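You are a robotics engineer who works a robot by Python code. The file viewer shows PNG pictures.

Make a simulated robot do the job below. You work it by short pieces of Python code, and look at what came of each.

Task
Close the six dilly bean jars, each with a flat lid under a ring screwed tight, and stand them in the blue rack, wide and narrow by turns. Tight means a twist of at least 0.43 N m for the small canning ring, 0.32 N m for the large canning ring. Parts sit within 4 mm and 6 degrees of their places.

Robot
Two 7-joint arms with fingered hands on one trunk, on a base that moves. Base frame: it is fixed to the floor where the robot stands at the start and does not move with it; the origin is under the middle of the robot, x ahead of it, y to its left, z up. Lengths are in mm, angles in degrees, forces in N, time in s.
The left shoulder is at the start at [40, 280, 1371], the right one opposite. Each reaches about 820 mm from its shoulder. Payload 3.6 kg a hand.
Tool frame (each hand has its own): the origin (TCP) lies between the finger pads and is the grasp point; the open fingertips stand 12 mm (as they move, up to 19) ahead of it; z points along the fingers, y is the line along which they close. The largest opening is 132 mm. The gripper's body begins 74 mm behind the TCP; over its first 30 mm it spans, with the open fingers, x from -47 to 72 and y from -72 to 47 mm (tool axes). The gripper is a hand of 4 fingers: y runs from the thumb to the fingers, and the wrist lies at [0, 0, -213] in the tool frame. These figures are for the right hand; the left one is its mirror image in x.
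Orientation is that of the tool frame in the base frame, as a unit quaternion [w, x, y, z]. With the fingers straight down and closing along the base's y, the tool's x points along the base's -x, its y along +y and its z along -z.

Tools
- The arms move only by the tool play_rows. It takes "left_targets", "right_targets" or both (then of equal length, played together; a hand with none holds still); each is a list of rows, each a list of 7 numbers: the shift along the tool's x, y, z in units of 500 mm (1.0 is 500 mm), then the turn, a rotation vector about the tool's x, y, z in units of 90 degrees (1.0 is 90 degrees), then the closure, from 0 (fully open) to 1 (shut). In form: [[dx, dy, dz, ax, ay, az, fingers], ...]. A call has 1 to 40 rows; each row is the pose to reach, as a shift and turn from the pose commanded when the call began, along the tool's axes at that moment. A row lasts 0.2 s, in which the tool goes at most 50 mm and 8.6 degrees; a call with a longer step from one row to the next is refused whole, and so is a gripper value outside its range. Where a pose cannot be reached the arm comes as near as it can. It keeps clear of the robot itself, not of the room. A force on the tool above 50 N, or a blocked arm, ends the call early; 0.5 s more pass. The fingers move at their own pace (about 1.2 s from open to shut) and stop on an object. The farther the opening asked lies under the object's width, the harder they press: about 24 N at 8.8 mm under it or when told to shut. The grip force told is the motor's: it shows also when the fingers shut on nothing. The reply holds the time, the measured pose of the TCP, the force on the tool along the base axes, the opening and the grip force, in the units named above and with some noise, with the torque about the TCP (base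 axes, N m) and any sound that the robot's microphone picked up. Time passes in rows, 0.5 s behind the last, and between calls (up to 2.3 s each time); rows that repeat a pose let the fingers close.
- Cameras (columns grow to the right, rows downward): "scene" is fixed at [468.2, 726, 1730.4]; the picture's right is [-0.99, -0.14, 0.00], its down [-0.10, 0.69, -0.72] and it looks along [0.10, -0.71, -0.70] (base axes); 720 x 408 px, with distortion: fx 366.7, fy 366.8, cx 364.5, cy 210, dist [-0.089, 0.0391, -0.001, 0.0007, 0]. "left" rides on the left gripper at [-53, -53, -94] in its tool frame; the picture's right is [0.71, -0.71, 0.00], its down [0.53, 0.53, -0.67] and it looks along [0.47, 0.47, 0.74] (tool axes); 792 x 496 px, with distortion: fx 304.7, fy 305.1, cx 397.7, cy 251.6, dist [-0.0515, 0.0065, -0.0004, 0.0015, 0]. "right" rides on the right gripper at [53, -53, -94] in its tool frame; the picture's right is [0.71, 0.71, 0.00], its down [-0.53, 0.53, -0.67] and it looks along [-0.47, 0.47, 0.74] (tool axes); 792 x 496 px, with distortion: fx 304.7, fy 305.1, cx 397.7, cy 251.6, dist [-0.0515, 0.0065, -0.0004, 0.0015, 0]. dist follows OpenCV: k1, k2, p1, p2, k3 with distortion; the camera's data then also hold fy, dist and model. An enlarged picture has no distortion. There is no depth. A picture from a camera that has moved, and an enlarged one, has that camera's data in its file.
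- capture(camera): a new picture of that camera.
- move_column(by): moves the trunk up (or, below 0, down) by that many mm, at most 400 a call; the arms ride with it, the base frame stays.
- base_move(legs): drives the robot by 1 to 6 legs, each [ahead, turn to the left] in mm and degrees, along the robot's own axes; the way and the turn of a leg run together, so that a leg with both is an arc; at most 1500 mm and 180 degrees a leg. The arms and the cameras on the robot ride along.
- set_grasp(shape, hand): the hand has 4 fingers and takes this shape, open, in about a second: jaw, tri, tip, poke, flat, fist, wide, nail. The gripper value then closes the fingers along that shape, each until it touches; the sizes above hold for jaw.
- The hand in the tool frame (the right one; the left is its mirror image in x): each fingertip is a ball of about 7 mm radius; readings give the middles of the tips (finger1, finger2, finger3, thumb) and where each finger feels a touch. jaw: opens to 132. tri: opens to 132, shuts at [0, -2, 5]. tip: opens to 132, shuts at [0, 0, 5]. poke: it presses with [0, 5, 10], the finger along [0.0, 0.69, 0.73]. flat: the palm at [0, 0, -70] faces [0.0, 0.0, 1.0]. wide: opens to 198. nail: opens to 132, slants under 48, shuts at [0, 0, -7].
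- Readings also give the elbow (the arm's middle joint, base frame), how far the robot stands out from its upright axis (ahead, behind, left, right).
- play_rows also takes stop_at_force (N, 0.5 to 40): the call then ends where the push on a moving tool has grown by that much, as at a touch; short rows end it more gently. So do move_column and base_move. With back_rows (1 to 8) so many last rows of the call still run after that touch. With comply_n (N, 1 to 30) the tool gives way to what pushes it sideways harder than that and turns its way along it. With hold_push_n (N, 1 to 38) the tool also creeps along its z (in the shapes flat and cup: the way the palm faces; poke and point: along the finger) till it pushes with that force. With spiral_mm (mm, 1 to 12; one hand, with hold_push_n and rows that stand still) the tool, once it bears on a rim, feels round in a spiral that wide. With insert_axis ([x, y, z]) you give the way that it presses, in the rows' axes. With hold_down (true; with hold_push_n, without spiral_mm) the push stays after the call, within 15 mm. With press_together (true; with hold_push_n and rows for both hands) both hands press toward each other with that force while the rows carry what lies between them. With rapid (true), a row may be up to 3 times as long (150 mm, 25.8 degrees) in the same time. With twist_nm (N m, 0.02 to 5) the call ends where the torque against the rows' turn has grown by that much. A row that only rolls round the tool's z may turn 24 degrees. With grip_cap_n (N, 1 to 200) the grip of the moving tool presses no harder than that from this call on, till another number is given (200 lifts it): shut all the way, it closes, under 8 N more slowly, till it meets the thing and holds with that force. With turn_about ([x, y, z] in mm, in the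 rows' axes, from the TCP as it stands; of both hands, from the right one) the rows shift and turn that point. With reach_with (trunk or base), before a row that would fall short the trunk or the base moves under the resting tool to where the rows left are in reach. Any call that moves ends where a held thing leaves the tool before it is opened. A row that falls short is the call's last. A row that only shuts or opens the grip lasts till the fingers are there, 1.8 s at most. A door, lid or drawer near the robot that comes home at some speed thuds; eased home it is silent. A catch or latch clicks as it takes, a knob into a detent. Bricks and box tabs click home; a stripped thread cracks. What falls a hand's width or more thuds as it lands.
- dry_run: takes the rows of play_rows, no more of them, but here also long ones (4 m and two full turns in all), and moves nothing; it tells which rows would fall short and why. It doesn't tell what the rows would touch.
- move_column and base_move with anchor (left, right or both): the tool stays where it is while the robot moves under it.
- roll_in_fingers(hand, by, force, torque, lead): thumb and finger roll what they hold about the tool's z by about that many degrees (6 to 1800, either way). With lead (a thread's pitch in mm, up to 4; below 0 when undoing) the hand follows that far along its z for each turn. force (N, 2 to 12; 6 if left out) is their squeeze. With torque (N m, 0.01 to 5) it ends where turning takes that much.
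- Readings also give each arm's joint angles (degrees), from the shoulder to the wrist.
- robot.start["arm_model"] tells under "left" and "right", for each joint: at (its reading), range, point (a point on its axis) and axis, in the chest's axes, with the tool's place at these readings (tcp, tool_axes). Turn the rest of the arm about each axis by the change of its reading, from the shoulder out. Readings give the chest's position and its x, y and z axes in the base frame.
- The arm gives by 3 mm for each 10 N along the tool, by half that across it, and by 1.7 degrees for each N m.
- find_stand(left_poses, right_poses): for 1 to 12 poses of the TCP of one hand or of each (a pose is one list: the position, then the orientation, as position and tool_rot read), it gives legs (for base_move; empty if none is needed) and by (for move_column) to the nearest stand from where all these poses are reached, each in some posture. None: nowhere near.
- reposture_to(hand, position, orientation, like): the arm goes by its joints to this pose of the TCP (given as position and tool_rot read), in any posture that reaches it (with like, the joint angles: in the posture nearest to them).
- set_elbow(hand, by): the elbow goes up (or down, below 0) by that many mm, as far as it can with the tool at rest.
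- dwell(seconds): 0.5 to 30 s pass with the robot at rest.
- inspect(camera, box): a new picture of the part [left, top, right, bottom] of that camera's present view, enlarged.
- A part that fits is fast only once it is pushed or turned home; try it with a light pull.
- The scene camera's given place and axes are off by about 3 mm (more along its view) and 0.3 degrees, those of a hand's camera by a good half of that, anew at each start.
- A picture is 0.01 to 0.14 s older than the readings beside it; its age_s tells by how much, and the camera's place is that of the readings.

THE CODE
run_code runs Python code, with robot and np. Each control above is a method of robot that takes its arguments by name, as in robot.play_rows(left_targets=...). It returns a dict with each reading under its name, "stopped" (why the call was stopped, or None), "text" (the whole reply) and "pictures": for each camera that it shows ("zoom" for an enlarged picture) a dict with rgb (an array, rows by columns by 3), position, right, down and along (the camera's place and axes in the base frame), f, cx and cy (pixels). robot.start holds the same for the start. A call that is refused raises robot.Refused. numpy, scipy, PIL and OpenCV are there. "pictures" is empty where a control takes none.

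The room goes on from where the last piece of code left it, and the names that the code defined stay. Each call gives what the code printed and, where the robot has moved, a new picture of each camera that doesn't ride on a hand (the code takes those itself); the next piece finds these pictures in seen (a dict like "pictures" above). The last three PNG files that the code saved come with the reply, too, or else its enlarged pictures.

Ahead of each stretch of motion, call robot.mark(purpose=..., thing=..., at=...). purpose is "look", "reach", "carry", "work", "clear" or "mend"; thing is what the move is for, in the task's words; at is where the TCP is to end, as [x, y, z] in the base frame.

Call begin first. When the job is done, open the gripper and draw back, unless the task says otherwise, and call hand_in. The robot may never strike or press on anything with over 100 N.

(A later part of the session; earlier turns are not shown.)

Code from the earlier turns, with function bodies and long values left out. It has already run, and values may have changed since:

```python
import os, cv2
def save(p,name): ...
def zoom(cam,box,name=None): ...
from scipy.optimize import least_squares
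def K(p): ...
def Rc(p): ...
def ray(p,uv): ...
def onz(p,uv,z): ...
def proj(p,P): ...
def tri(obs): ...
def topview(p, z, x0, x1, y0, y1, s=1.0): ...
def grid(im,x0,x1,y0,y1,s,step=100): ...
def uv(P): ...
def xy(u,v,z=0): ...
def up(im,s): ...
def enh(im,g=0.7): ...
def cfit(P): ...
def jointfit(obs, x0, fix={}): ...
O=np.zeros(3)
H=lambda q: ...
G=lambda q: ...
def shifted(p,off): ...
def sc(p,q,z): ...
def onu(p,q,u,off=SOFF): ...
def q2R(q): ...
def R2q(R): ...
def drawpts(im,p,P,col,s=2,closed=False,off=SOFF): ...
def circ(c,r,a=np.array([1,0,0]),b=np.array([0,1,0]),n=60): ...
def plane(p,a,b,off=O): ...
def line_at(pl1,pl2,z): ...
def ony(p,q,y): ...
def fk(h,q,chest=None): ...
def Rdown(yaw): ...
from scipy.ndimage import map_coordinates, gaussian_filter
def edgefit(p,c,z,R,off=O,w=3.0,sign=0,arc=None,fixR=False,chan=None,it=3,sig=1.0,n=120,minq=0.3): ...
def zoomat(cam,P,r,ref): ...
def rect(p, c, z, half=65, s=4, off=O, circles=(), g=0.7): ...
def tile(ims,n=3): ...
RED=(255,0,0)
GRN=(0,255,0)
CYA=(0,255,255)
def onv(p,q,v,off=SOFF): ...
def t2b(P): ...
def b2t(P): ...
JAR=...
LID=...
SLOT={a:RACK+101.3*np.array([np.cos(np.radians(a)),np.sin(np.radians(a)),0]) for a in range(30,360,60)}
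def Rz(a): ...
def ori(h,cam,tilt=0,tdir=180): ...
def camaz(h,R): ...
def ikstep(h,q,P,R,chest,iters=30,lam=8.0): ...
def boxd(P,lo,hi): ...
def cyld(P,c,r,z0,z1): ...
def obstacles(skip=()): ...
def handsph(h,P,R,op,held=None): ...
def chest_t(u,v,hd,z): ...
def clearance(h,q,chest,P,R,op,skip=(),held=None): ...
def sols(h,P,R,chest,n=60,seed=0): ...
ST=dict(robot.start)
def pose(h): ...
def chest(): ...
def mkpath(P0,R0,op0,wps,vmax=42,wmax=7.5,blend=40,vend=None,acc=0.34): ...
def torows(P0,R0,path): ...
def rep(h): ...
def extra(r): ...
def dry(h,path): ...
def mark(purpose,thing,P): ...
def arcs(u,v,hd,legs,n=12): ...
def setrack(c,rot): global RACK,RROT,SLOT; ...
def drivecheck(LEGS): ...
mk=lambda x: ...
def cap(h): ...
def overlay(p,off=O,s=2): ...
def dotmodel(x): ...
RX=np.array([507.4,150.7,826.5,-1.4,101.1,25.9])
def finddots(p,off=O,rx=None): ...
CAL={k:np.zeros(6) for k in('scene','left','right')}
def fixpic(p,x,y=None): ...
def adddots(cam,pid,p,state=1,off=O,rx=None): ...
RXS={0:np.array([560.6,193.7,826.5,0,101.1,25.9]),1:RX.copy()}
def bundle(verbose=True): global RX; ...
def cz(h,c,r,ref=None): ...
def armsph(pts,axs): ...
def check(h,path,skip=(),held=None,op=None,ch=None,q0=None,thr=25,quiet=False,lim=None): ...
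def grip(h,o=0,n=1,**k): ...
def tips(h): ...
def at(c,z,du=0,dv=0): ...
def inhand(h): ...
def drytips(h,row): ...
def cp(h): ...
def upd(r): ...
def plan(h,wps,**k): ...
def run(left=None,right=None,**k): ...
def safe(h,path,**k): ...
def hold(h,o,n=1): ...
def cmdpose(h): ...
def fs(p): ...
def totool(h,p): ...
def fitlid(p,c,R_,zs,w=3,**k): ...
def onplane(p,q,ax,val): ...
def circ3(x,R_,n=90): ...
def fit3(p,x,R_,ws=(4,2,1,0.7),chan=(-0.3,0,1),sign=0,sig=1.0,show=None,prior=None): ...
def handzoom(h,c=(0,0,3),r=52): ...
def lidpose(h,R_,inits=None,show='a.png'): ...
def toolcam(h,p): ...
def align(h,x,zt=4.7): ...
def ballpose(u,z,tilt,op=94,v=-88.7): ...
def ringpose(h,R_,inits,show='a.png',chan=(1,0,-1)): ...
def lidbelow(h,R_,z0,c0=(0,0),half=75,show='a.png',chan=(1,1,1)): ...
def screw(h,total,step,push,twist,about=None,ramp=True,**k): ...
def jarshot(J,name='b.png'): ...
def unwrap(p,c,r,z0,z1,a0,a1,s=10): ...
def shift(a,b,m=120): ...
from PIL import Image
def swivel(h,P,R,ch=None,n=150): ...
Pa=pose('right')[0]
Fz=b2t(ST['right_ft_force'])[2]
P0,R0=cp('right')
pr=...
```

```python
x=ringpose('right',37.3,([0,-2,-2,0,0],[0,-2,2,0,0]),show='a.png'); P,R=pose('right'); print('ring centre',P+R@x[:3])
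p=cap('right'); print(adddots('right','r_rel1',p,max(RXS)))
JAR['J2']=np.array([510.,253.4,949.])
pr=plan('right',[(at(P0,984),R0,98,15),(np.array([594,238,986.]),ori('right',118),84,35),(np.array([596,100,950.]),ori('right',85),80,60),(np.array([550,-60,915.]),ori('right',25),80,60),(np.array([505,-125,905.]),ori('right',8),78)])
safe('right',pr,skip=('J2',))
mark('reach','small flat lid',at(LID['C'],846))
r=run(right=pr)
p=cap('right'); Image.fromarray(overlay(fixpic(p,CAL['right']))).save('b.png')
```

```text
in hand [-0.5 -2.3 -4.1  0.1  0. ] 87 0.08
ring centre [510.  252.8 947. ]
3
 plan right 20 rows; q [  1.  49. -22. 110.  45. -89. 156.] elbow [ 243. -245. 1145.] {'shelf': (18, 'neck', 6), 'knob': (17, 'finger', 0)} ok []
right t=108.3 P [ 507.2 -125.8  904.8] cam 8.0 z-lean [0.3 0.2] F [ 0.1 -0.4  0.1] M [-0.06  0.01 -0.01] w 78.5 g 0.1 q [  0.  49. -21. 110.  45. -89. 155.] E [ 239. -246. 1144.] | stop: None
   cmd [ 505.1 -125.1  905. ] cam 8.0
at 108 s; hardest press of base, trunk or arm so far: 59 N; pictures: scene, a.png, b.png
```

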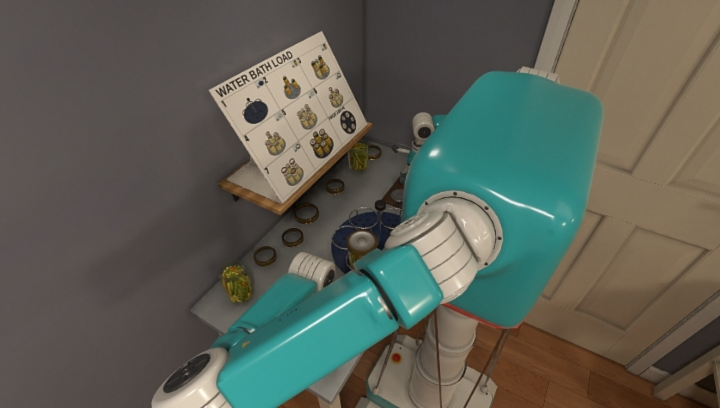

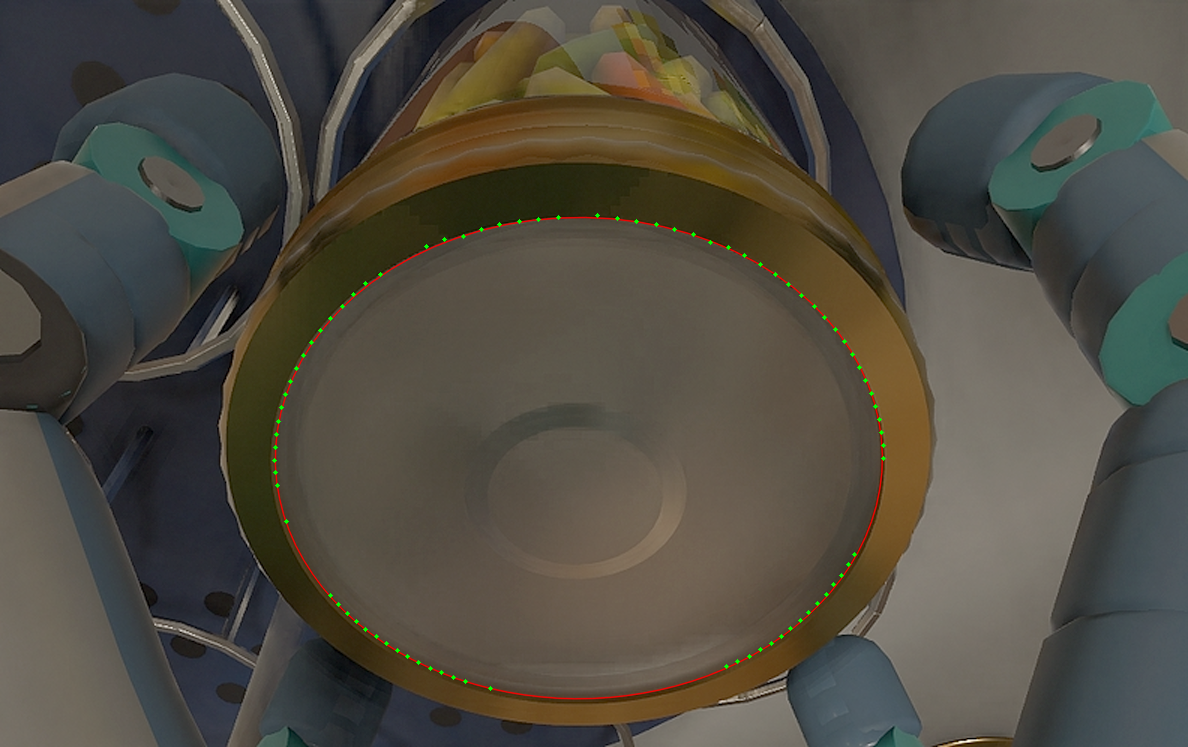

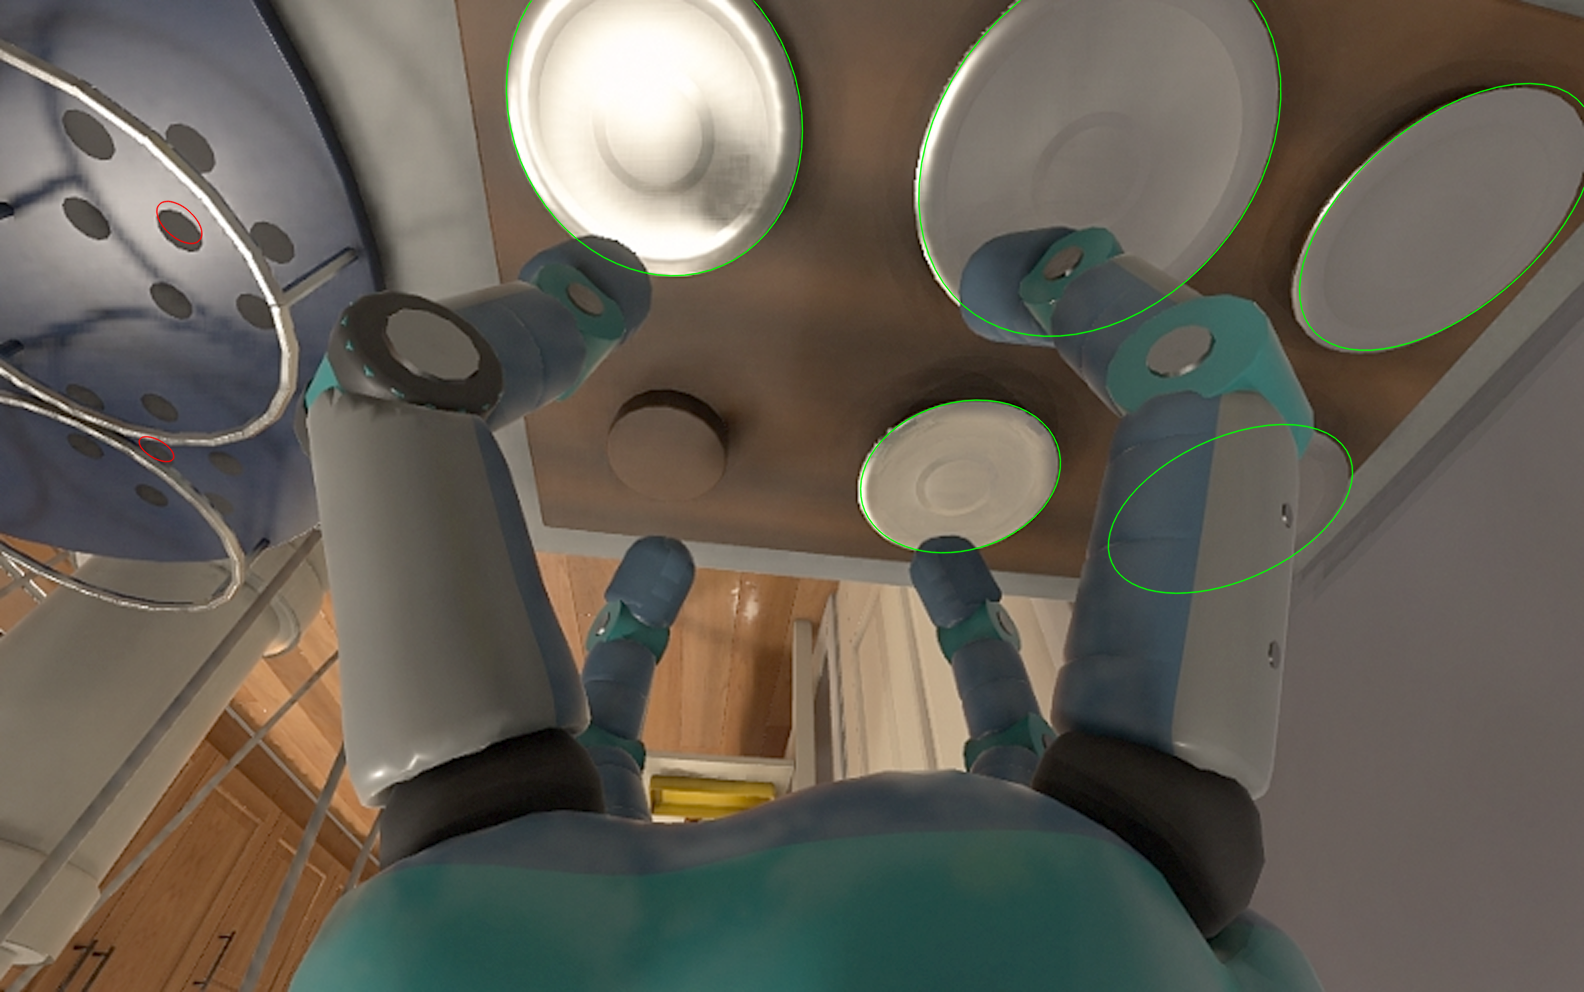

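```python
print(adddots('right','r_c0',p,max(RXS))); bundle(); print(RX)
ps=seen['scene']; print(adddots('scene','s108',ps,max(RXS)))
P,R=pose('left'); c=R.T@(JAR['J4']-P); print(c)
hz=handzoom('left',c,46); Image.fromarray(enh(up(hz['rgb'],1.5))).save('b.png')
for R_ in (32.,29.):
    f=fit3(hz,[c[0],c[1],c[2],0,0],R_,ws=(2,1,.7),chan=(1,1,1),show='a.png'); print(R_,f,P+R@f[0][:3])
```

```text
3
{'scene': array([ 3.41, -0.95, -2.19,  0.03, -0.02,  0.  ]), 'left': array([ 0.71, -0.02,  0.8 , -0.08, -0.11, -0.06]), 'right': array([-1.99,  0.22,  0.4 , -0.09,  0.06,  0.1 ])} {0: array([560.9 , 194.18, 827.99,  -0.03, 101.18,  26.05]), 1: array([508.11, 151.5 , 827.99,  -1.28, 101.18,  26.05])} rms 0.36
{'R2': array([-0.38,  0.17,  0.05, -0.01,  0.06,  0.04]), 'R5': array([-0.47, -0.56,  0.08, -0.07,  0.08, -0.01]), 'r_c0': array([ 0.37, -0.01, -0.12, -0.  , -0.05, -0.04]), 'r_rel1': array([ 0.35, -0.26, -0.01, -0.04, -0.05,  0.04])}
[508.1 151.5 828.   -1.3 101.2  26. ]
0
[-0.6  1.4 26. ]
32.0 (array([ 0.3,  0.1, 26.5, -4.8, -5.1]), 48, 0.119694523855438) [444.2 548.2 945.5]
29.0 (array([-0.2, -0.2, 24.4,  2.4, -0.4]), 69, 0.11339278451495939) [444.4 548.7 947.6]
at 108 s; hardest press of base, trunk or arm so far: 59 N; pictures: b.png, a.png
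```

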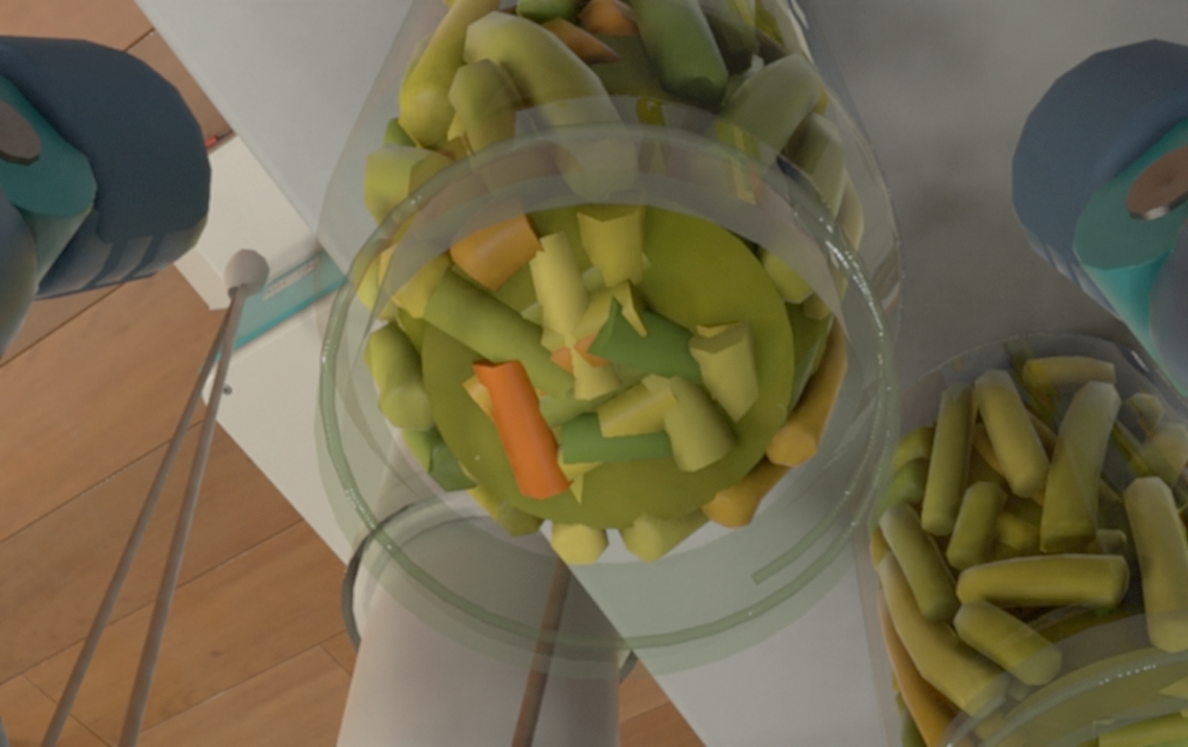

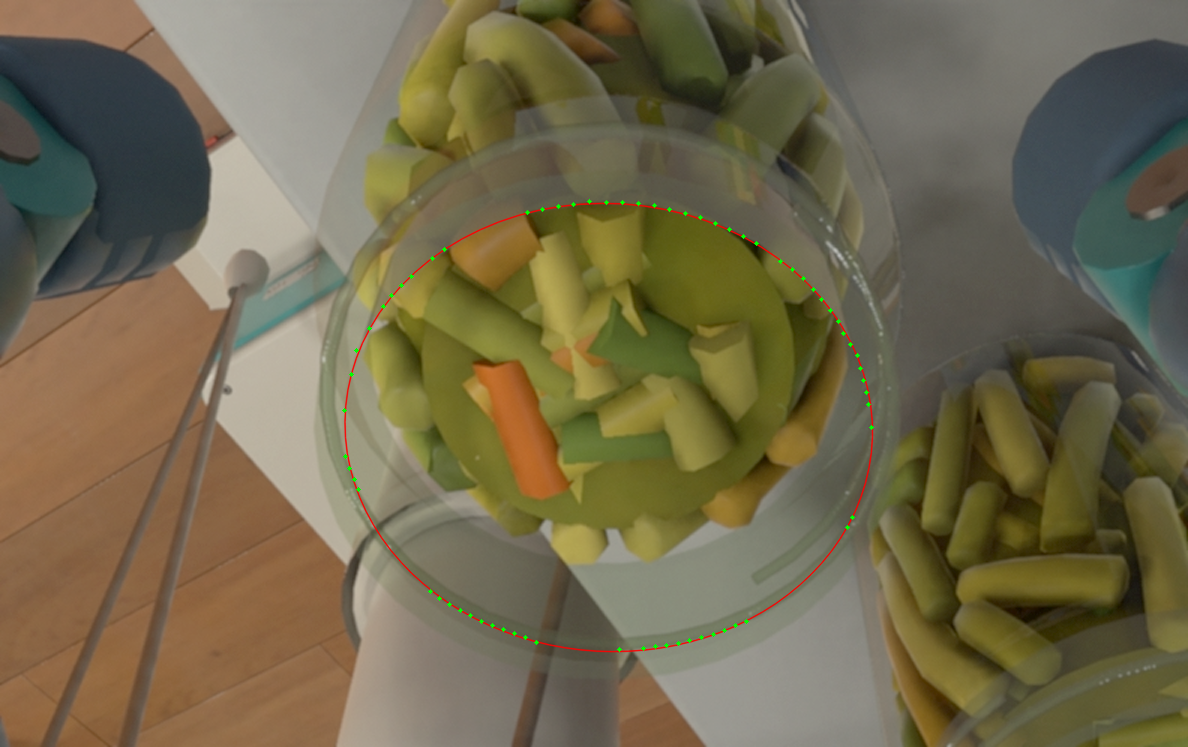

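```python
setrack(RX[:2],RX[3]); print(SLOT[30])
JAR['J4']=np.array([443.6,548.5,946.])
P0,R0=cp('left'); G4=at(JAR['J4'],933)
pl=plan('left',[(G4,R0,84)],vmax=20)
q=check('left',pl,skip=('J4',),thr=40)
HJN=(38,-13,112); S=SLOT[30]
def carry4(P0,R0,off=O):
    return mkpath(P0,R0,0,[(at(P0,960,3,0),R0,0,15),(np.array([495,553,1020.]),ori('left',75),0,40),(np.array([535,515,1075.]),ori('left',95),0,35),(np.array([553,405,1075.]),ori('left',120),0,30),(np.array([578,325,1068.]),ori('left',138),0,25),(np.array([594,280,1010.]),ori('left',148),0,35),(at(S,992)+off,ori('left',148),0)],vmax=38)
pc=carry4(G4,R0)
check('left',pc,skip=('J4','table'),held=HJN,op=63,q0=q,thr=40)
```

```text
[596.8 200.1 826.5]
 plan left 4 rows; q [  41.   67.  -85.  131. -133.   69.   96.] elbow [ 385.  805. 1266.] {'J5': (18, 'finger', 1)} ok []
 plan left 18 rows; q [  51.   -6.  -49.   70. -144.  102.  169.] elbow [ 463.  454. 1167.] {'shelf': (14, 'palm', 14), 'card': (26, 'palm', 13), 'knob': (36, 'finger', 17), 'rack': (8, 'held', 17), 'J2': (3, 'held', 14), 'J3': (9, 'held', 11), 'J5': (18, 'held', 6)} BAD [('J2', 'held', 3, 14), ('J2', 'held', 6, 15), ('ik', np.float64(36.0))]
at 108 s; hardest press of base, trunk or arm so far: 59 N; pictures: scene
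```

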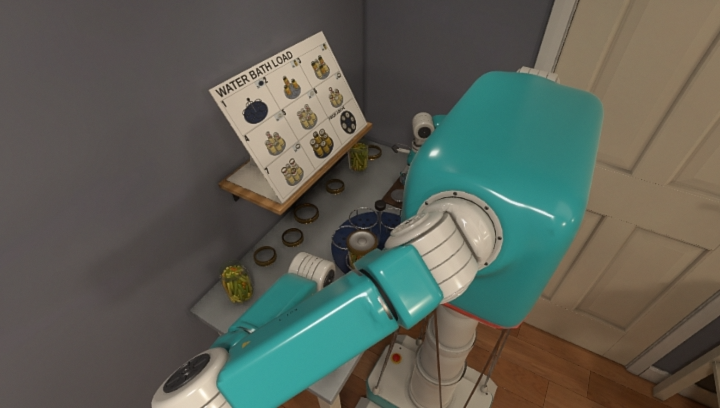

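```python
def carry4(P0,R0,off=O):
    return mkpath(P0,R0,0,[(at(P0,960,3,0),R0,0,15),(np.array([500,553,1020.]),ori('left',66),0,40),(np.array([540,515,1078.]),ori('left',74),0,35),(np.array([562,405,1078.]),ori('left',82),0,30),(np.array([586,325,1074.]),ori('left',86),0,25),(np.array([600,280,1015.]),ori('left',82),0,30),(at(S,995)+off,ori('left',79),0)],vmax=38)
pc=carry4(G4,R0)
q2=check('left',pc,skip=('J4','table'),held=HJN,op=63,q0=q,thr=40)
check('left',[(at(S,939),ori('left',79),78)],skip=('J4','table'),q0=q2,thr=40)
```

```text
plan left 17 rows; q [  72.    5.  -78.   71. -109.   81.  115.] elbow [ 525.  476. 1260.] {'shelf': (13, 'palm', 13), 'card': (24, 'palm', 12), 'knob': (35, 'finger', 16), 'rack': (11, 'held', 16), 'J2': (8, 'held', 13), 'J3': (14, 'held', 10), 'J5': (22, 'held', 5)} BAD [('J2', 'held', 8, 13)]
 plan left 1 rows; q [  68.    1.  -82.   63. -112.   76.  111.] elbow [ 510.  464. 1233.] {'shelf': (16, 'neck', 0), 'card': (24, 'wrist', 0), 'knob': (25, 'finger', 0), 'J2': (10, 'finger', 0)} ok []
at 108 s; hardest press of base, trunk or arm so far: 59 N; pictures: none, as the robot has not moved
```

```python
safe('left',pl,skip=('J4',))
mark('reach','narrow dilly bean jar',G4)
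run(left=pl); r=grip('left',grip_cap_n=200)
hz=handzoom('left',(0,0,0),55); Image.fromarray(enh(up(hz['rgb'],1.3))).save('a.png')
```

```text
plan left 4 rows; q [  41.   67.  -85.  131. -133.   69.   96.] elbow [ 385.  805. 1266.] {'J5': (18, 'finger', 1)} ok []
left t=109.5 P [443.5 549.1 933.3] cam 59.3 z-lean [-0.1  0.1] F [ 0.6  0.  -0.4] M [0.01 0.02 0.01] w 83.9 g 0.0 q [  40.   67.  -84.  132. -133.   70.   96.] E [ 383.  804. 1265.] | stop: None
   cmd [443.5 548.3 933. ] cam 59.3
left t=111.0 P [443.3 549.1 933.7] cam 59.3 z-lean [-0.1  0.2] F [0.1 0.2 0.6] M [ 0.   -0.03  0.09] w 57.3 g 24.2 q [  40.   67.  -84.  132. -133.   70.   96.] E [ 384.  807. 1265.] | stop: None
  extra: {'left_mean force': [0.03, 0.06, -0.01], 'left_touch': [[-32.6, 0.2, 5.6], [0.3, 31.4, 5.8], [32.0, 0.0, 5.4], [0.1, -30.7, 6.3]], 'right_mean force': [-0.13, 0.12, 0.1]}
  tips [[-35.6, 0.3, 4.6], [-0.6, 36.7, 4.2], [34.9, 0.0, 4.9], [-0.2, -35.1, 5.4]] centre [-0.3  0.8] R-7 28.6 world [442.4 549.3 933.7]
at 111 s; hardest press of base, trunk or arm so far: 59 N; pictures: scene, a.png
```

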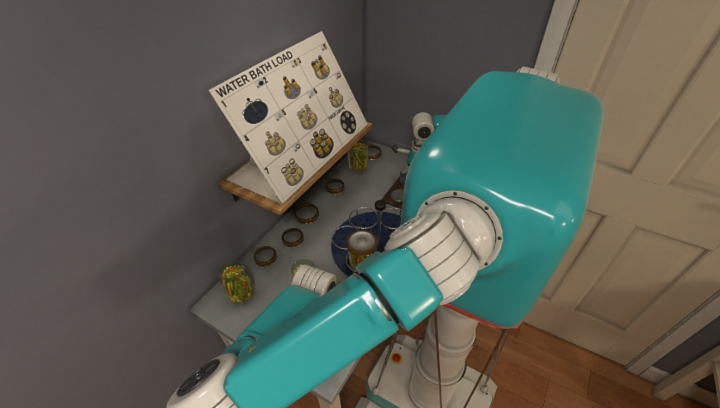

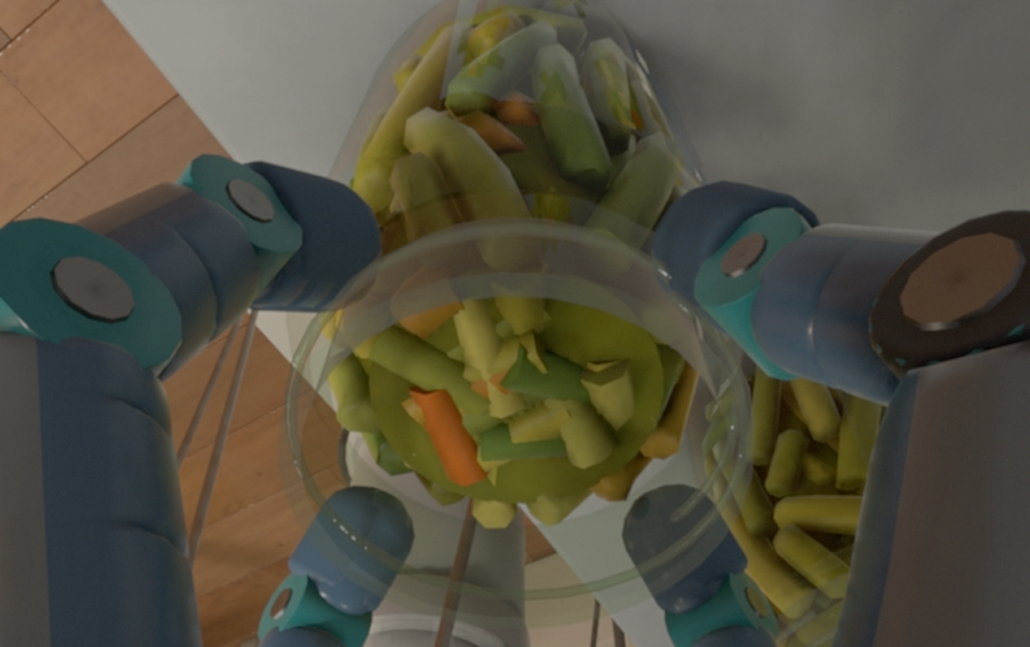

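```python
P0,R0=cp('left'); ih=inhand('left'); Rf=ori('left',79); off=-Rf@ih
pc=mkpath(P0,R0,0,[(at(P0,960,3,0),R0,0,15),(np.array([500,553,1020.]),ori('left',66),0,40),(np.array([540,515,1078.]),ori('left',74),0,35),(np.array([562,405,1078.]),ori('left',82),0,30),(np.array([588,322,1075.]),ori('left',86),0,25),(np.array([603,275,1018.]),ori('left',82),0,30),(at(S,992)+off,Rf,0)],vmax=36,acc=0.25)
safe('left',pc,skip=('J4','table'),held=HJN,op=63,lim={'rack':5})
mark('carry','narrow dilly bean jar',at(S,939.5))
r=run(left=pc); tips('left')
p=cap('left'); print(adddots('left','l_s30',p,1)); Image.fromarray(overlay(fixpic(p,CAL['left']))).save('a.png')
```

```text
plan left 18 rows; q [  72.    5.  -78.   71. -109.   81.  115.] elbow [ 524.  475. 1258.] {'shelf': (11, 'palm', 14), 'card': (20, 'palm', 13), 'rack': (8, 'held', 17), 'J2': (10, 'held', 14), 'J3': (16, 'held', 10), 'J5': (23, 'held', 8)} ok []
left t=115.2 P [597.7 199.8 992.7] cam 78.9 z-lean [0.  0.1] F [-0.   0.3 -7.8] M [-0.01 -0.02  0.03] w 56.9 g 23.9 q [  72.    5.  -78.   72. -109.   82.  116.] E [ 525.  476. 1262.] | stop: None
   cmd [597.8 200.4 992. ] cam 79.0
  extra: {'left_touch': [[-31.0, 0.1, 4.7], [0.1, 31.5, 5.3], [32.2, 0.7, 5.3], [-0.2, -31.8, 5.2]]}
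  tips [[-35.6, 0.3, 4.6], [0.3, 34.3, 5.0], [34.9, 0.0, 4.9], [-0.1, -34.4, 5.1]] centre [-0.4 -0. ] R-7 27.8 world [597.5 200.2 992.7]
0
at 115 s; hardest press of base, trunk or arm so far: 59 N; pictures: scene, a.png
```

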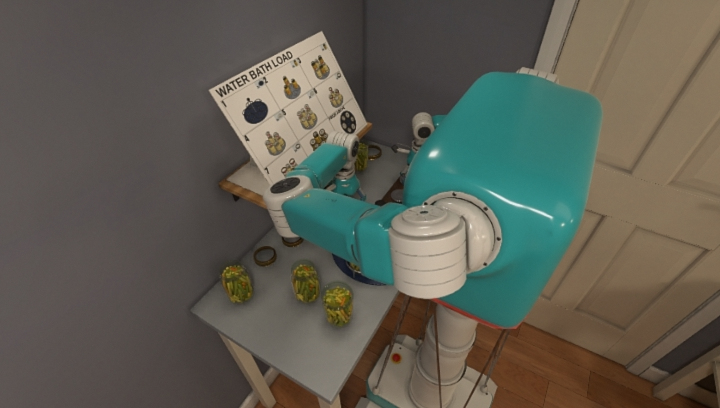

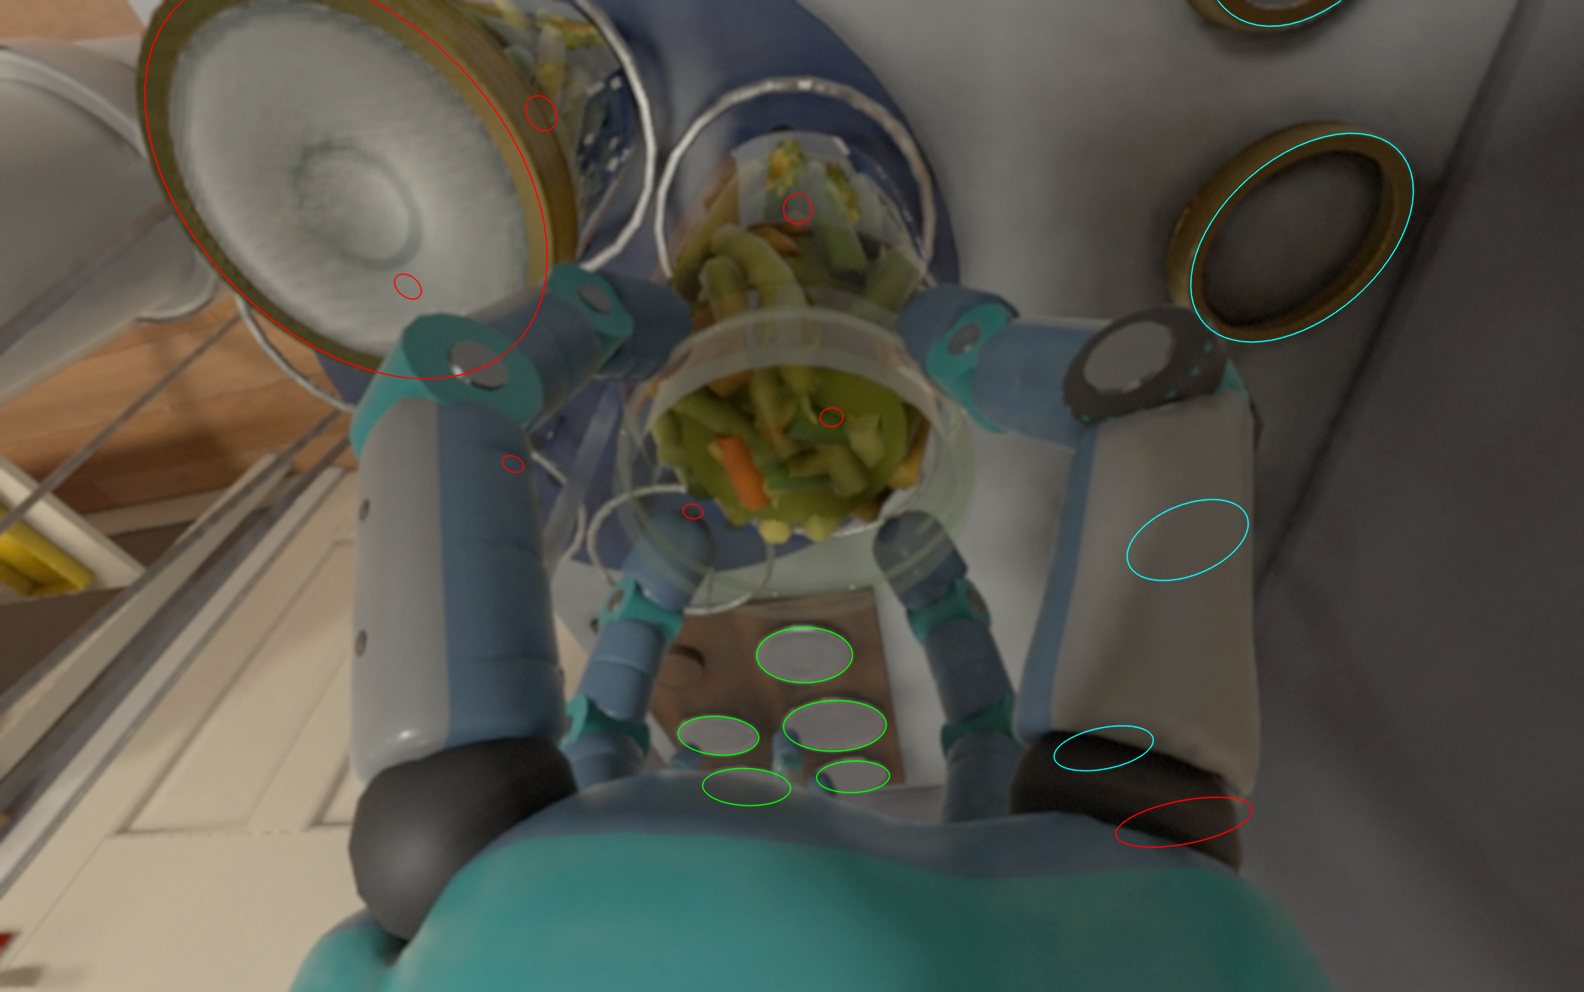

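```python
p=fixpic(cap('left'),CAL['left']); print(p.get('age_s'))
P,R=pose('left'); C=P+R@inhand('left')
im=enh(up(p['rgb'],2))
for c,r_,col in ((at(S,860.5),46,RED),(at(C,C[2]-112),36,GRN),(at(C,C[2]+13),29,GRN),(at(JAR['J2'],947),37.3,CYA),(at(SLOT[90],860.5),46,RED)): drawpts(im,p,circ(t2b(c),r_),col,2,True,O)
Image.fromarray(im[:650,100:1100]).resize((1500,975)).save('a.png')
```

```text
0.041
at 115 s; hardest press of base, trunk or arm so far: 59 N; pictures: a.png
```

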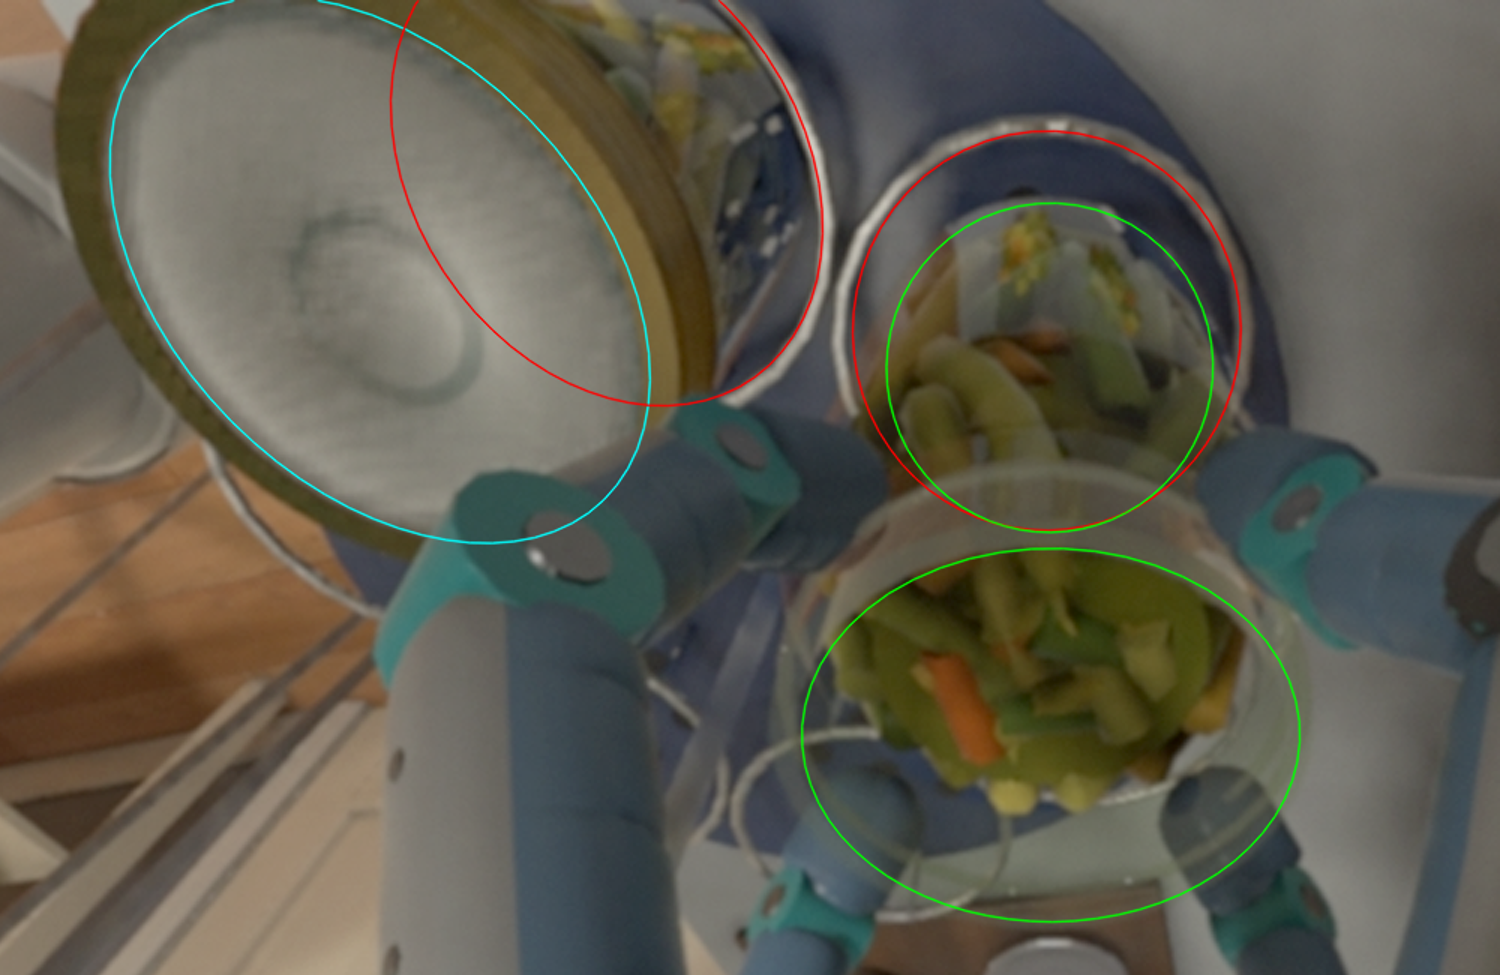

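```python
P0,R0=cp('left'); T=at(P0,939.5,-0.9,0.1)
pl=plan('left',[(at(T,975),R0,0,10),(T,R0,0)],vmax=16,acc=0.22)
safe('left',pl,skip=('J4','table','rack'),held=HJN,op=63)
r=run(left=pl); C=tips('left'); print(C-S)
```

```text
plan left 7 rows; q [  68.    1.  -82.   64. -112.   76.  112.] elbow [ 513.  465. 1232.] {'shelf': (16, 'neck', 3), 'card': (23, 'neck', 3), 'J2': (16, 'finger', 6)} ok []
left t=116.8 P [596.8 198.8 941.2] cam 78.9 z-lean [0. 0.] F [-0.3 -1.5 -2.3] M [0.   0.02 0.01] w 56.9 g 24.2 q [  68.    2.  -82.   64. -112.   76.  112.] E [ 512.  466. 1236.] | stop: None
   cmd [596.7 200.3 939.9] cam 79.0
  extra: {'left_touch': [[-30.4, -0.2, 5.0], [0.1, 32.0, 5.0], [32.0, 0.4, 4.9], [0.5, -31.6, 5.0]]}
  tips [[-35.6, 0.3, 4.6], [0.3, 34.3, 5.0], [34.9, 0.0, 4.9], [-0.1, -34.4, 5.1]] centre [-0.4 -0. ] R-7 27.8 world [596.6 199.2 941.2]
[ -0.2  -0.9 114.7]
at 117 s; hardest press of base, trunk or arm so far: 59 N; pictures: scene
```

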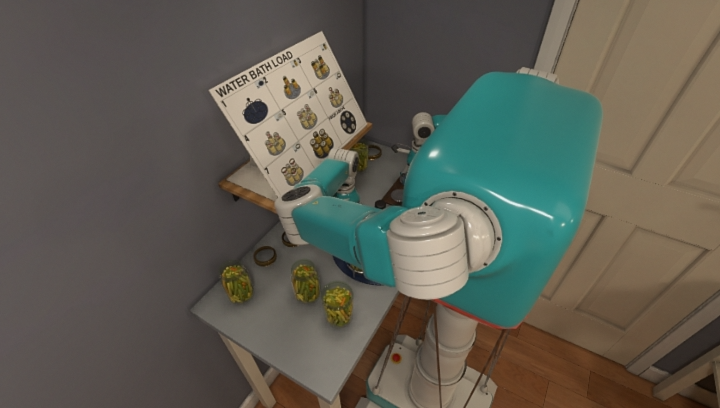

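```python
JAR['J4']=np.array([596.5,199.5,952.5])
P0,R0=cp('left')
mark('clear','narrow dilly bean jar',at(P0,985))
r=run(left=[(P0,R0,78)])
P,R=pose('left'); c=R.T@(JAR['J4']-P); hz=handzoom('left',c,46)
f=fit3(hz,[c[0],c[1],c[2],0,0],29.,ws=(2,1,.7),chan=(1,1,1),show='a.png'); print(f,P+R@f[0][:3])
P0,R0=cp('left')
pl=plan('left',[(at(P0,988),R0,78,15),(np.array([590,330,1000.]),ori('left',84),80,50),(np.array([605,470,1020.]),ori('left',78),84,50),(np.array([680,515,1030.]),ori('left',72),86,40),(at(JAR['J1'],1030),ori('left',66),88)])
check('left',pl,skip=('J4',),thr=40)
```

```text
left t=118.4 P [597.8 199.7 941.5] cam 78.9 z-lean [0.  0.1] F [0.1 0.7 0.4] M [-0.01  0.03  0.  ] w 77.2 g 0.0 q [  68.    2.  -82.   64. -112.   76.  112.] E [ 512.  466. 1236.] | stop: None
   cmd [596.9 200.6 939.9] cam 79.0
  extra: {'left_mean force': [0.09, -0.22, -0.03], 'right_mean force': [-0.01, -0.12, -0.02]}
(array([ 1.8,  2. , -9.5, -2.9, -1.9]), 70, 0.09689312031901079) [597.2 197.1 951. ]
 plan left 14 rows; q [ 70.  41. -75.  64. -96.  77.  58.] elbow [ 525.  663. 1308.] {'shelf': (16, 'neck', 0), 'card': (23, 'neck', 0), 'backwall': (36, 'finger', 13), 'knob': (23, 'finger', 0), 'J2': (10, 'finger', 0)} ok []
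at 118 s; hardest press of base, trunk or arm so far: 59 N; pictures: scene, a.png
```

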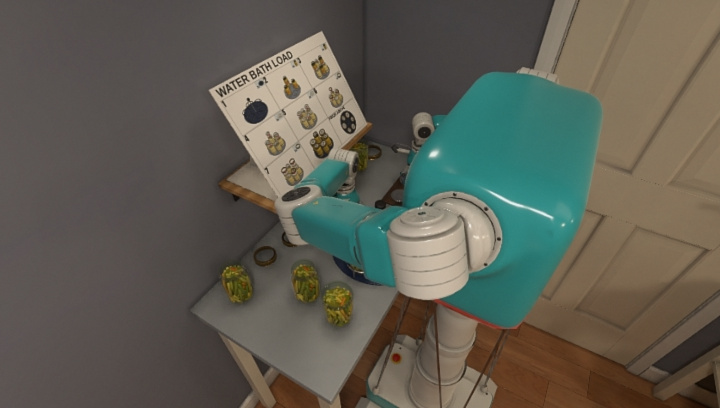

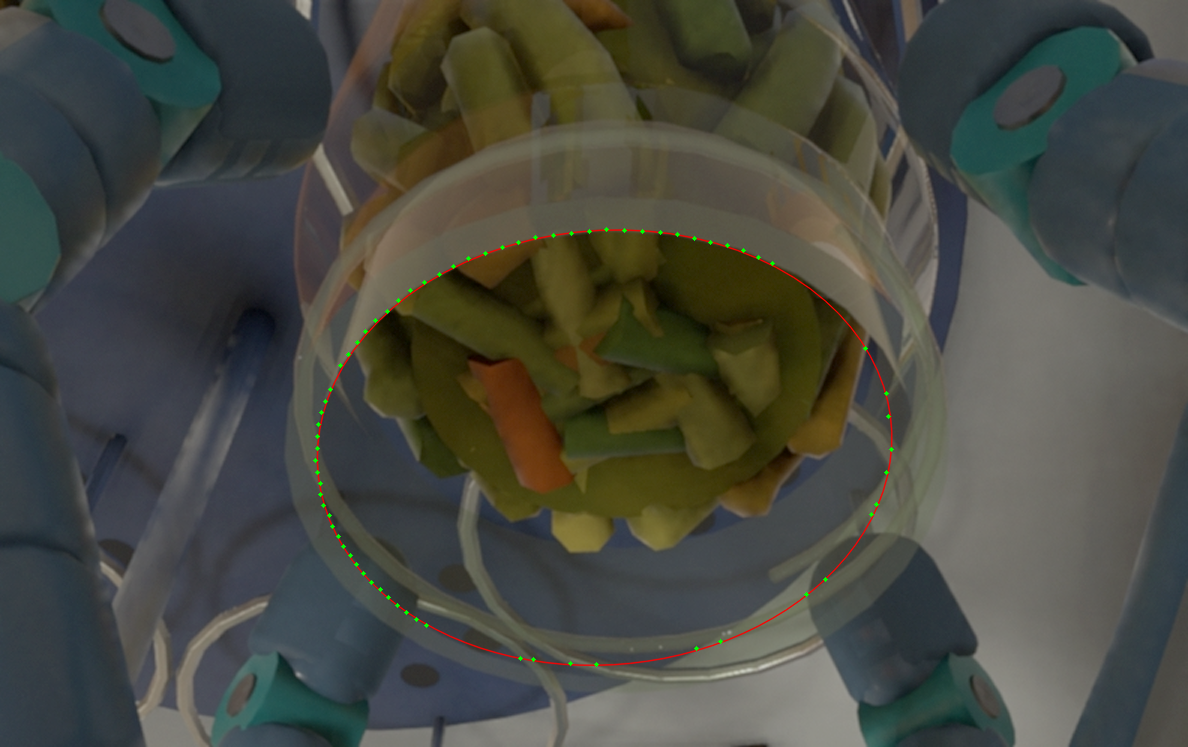

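```python
def rimfit(p,c,ri,ro,freeR=False,freez=True,ws=(1.5,1,.6),show='a.png',chan=(1,1,1)):
    """level rim in table axes from picture p (base axes): inner edge all round, outer edge all round"""
    g=gaussian_filter(p['rgb'].astype(float)@np.array(chan,float),1.2); x=np.array([c[0],c[1],c[2],ri,ro],float); n=120
    t=np.linspace(0,2*np.pi,n,endpoint=False); d=np.c_[np.cos(t),np.sin(t),0*t]
    for w in ws:
        Es=[]
        for k in (3,4):
            rs=np.arange(-w,w+.01,.04); P=x[:3]+d[:,None]*(x[k]+rs)[None,:,None]; q=proj(p,t2b(P.reshape(-1,3)))
            dd=np.abs(np.gradient(map_coordinates(g,[q[:,1],q[:,0]],order=3,mode='nearest').reshape(n,-1),axis=1)); j=dd.argmax(1); ok=(j>0)&(j<len(rs)-1)
            Es.append(q.reshape(n,-1,2)[np.arange(n),j][ok])
        def f(y):
            return np.concatenate([np.linalg.norm(b2t(onz(p,E,y[2]))[:,:2]-y[:2],axis=1)-y[k] for E,k in zip(Es,(3,4))]+[np.array([(y[2]-c[2])*(0.02 if freez else 3),(y[3]-ri)*(0.02 if freeR else 3),(y[4]-ro)*(0.02 if freeR else 3)])])
        free=[0,1]+([2] if freez else [])+([3,4] if freeR else [])
        def ff(v): y=x.copy(); y[free]=v; return f(y)
        s=least_squares(ff,x[free],loss='cauchy',f_scale=0.12); x[free]=s.x
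    inl=np.abs(s.fun[:-3])<0.2
    if show:
        im=enh(up(p['rgb'],1.5))
        for k in (3,4): drawpts(im,p,circ(t2b(x[:3]),x[k]),RED,1.5,True,O)
        for e in np.vstack(Es)[inl]: cv2.circle(im,(int(e[0]*1.5),int(e[1]*1.5)),2,GRN,-1)
        Image.fromarray(im).save(show)
    print('  rim',x,inl.sum()); return x
pz=cz('left',JAR['J4'],44)
x=rimfit(pz,[597.3,199,952.5],28.5,31.7,freeR=True,freez=False)
safe('left',pl,skip=('J4',))
mark('reach','narrow dilly bean jar',at(JAR['J1'],933))
r=run(left=pl)
```

```text
rim [597.9 199.1 952.5  29.3  32.4] 184
 plan left 14 rows; q [ 70.  41. -75.  64. -96.  77.  58.] elbow [ 525.  663. 1308.] {'shelf': (16, 'neck', 0), 'card': (23, 'neck', 0), 'knob': (23, 'finger', 0), 'J2': (10, 'finger', 0)} ok []
left t=121.7 P [ 764.   514.  1027.4] cam 65.7 z-lean [-0.3 -0.4] F [ 0.9 -0.8  0.7] M [0.05 0.01 0.02] w 86.3 g 0.2 q [ 70.  41. -74.  64. -96.  78.  58.] E [ 523.  665. 1304.] | stop: None
   cmd [ 765.6  514.8 1029.9] cam 66.0
at 122 s; hardest press of base, trunk or arm so far: 59 N; pictures: scene, a.png
```

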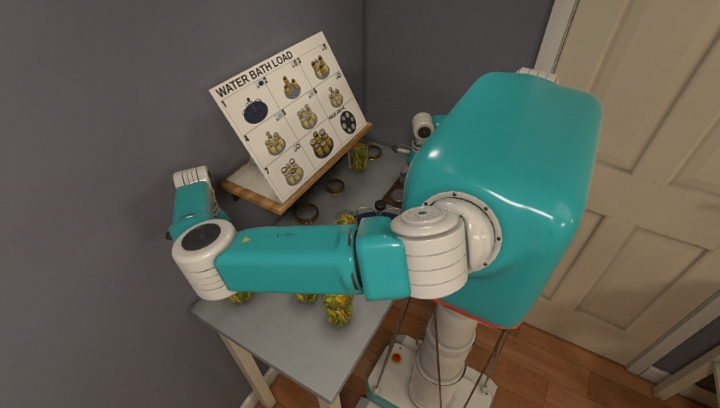

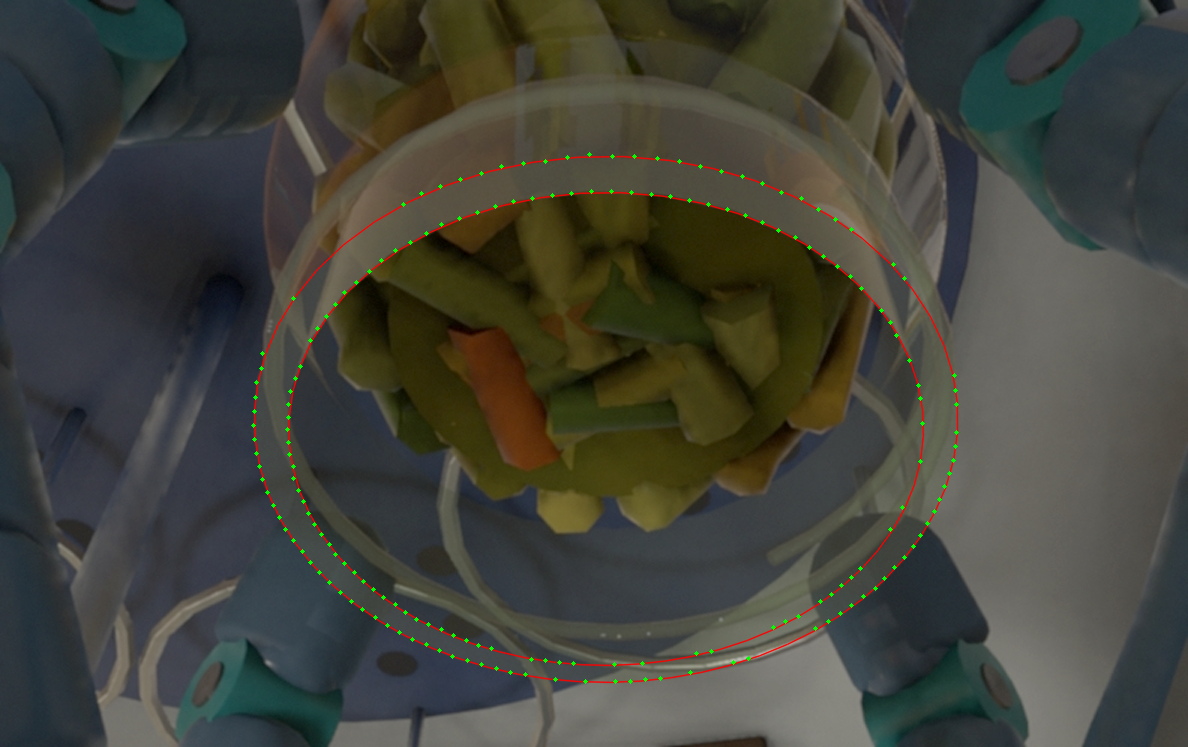

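```python
JAR['J4']=np.array([598.,200.,953.6]); JAR['J1'][2]=JAR['J3'][2]=947.2
pz=cz('left',JAR['J1'],44); x=rimfit(pz,JAR['J1'],29,32,freez=True,ws=(2.5,1.5,1,.6),show='b.png')
pr=plan('right',[(at(LID['C'],885,8,10),ori('right',2),80,25),(at(LID['C'],858),ori('right',0),78)],vmax=30)
safe('right',pr,skip=('lidC',))
r=run(right=pr)
x=lidpose('right',33.5,inits=([0,0,17,0,0],[1,1,18,0,0],[-1,-1,16,0,0])); P,R=pose('right'); print(P+R@x[:3])
```

```text
rim [766.4 515.5 947.1  29.   32. ] 142
 plan right 6 rows; q [-11.  51. -16. 105.  45. -77. 153.] elbow [ 184. -253. 1154.] {'lidD': (24, 'finger', 5)} ok []
right t=123.2 P [ 452.9 -188.1  857.1] cam 0.1 z-lean [0. 0.] F [ 0.5  0.1 -0.5] M [-0.01 -0.03 -0.01] w 78.4 g 0.1 q [-12.  51. -15. 105.  45. -78. 152.] E [ 182. -254. 1153.] | stop: None
   cmd [ 453.8 -186.9  858. ] cam 0.0
  in hand [-0.6 -1.5 17.  -0.7  0.1] 109 0.10
[ 453.5 -186.6  840.1]
at 123 s; hardest press of base, trunk or arm so far: 59 N; pictures: scene, b.png, a.png
```

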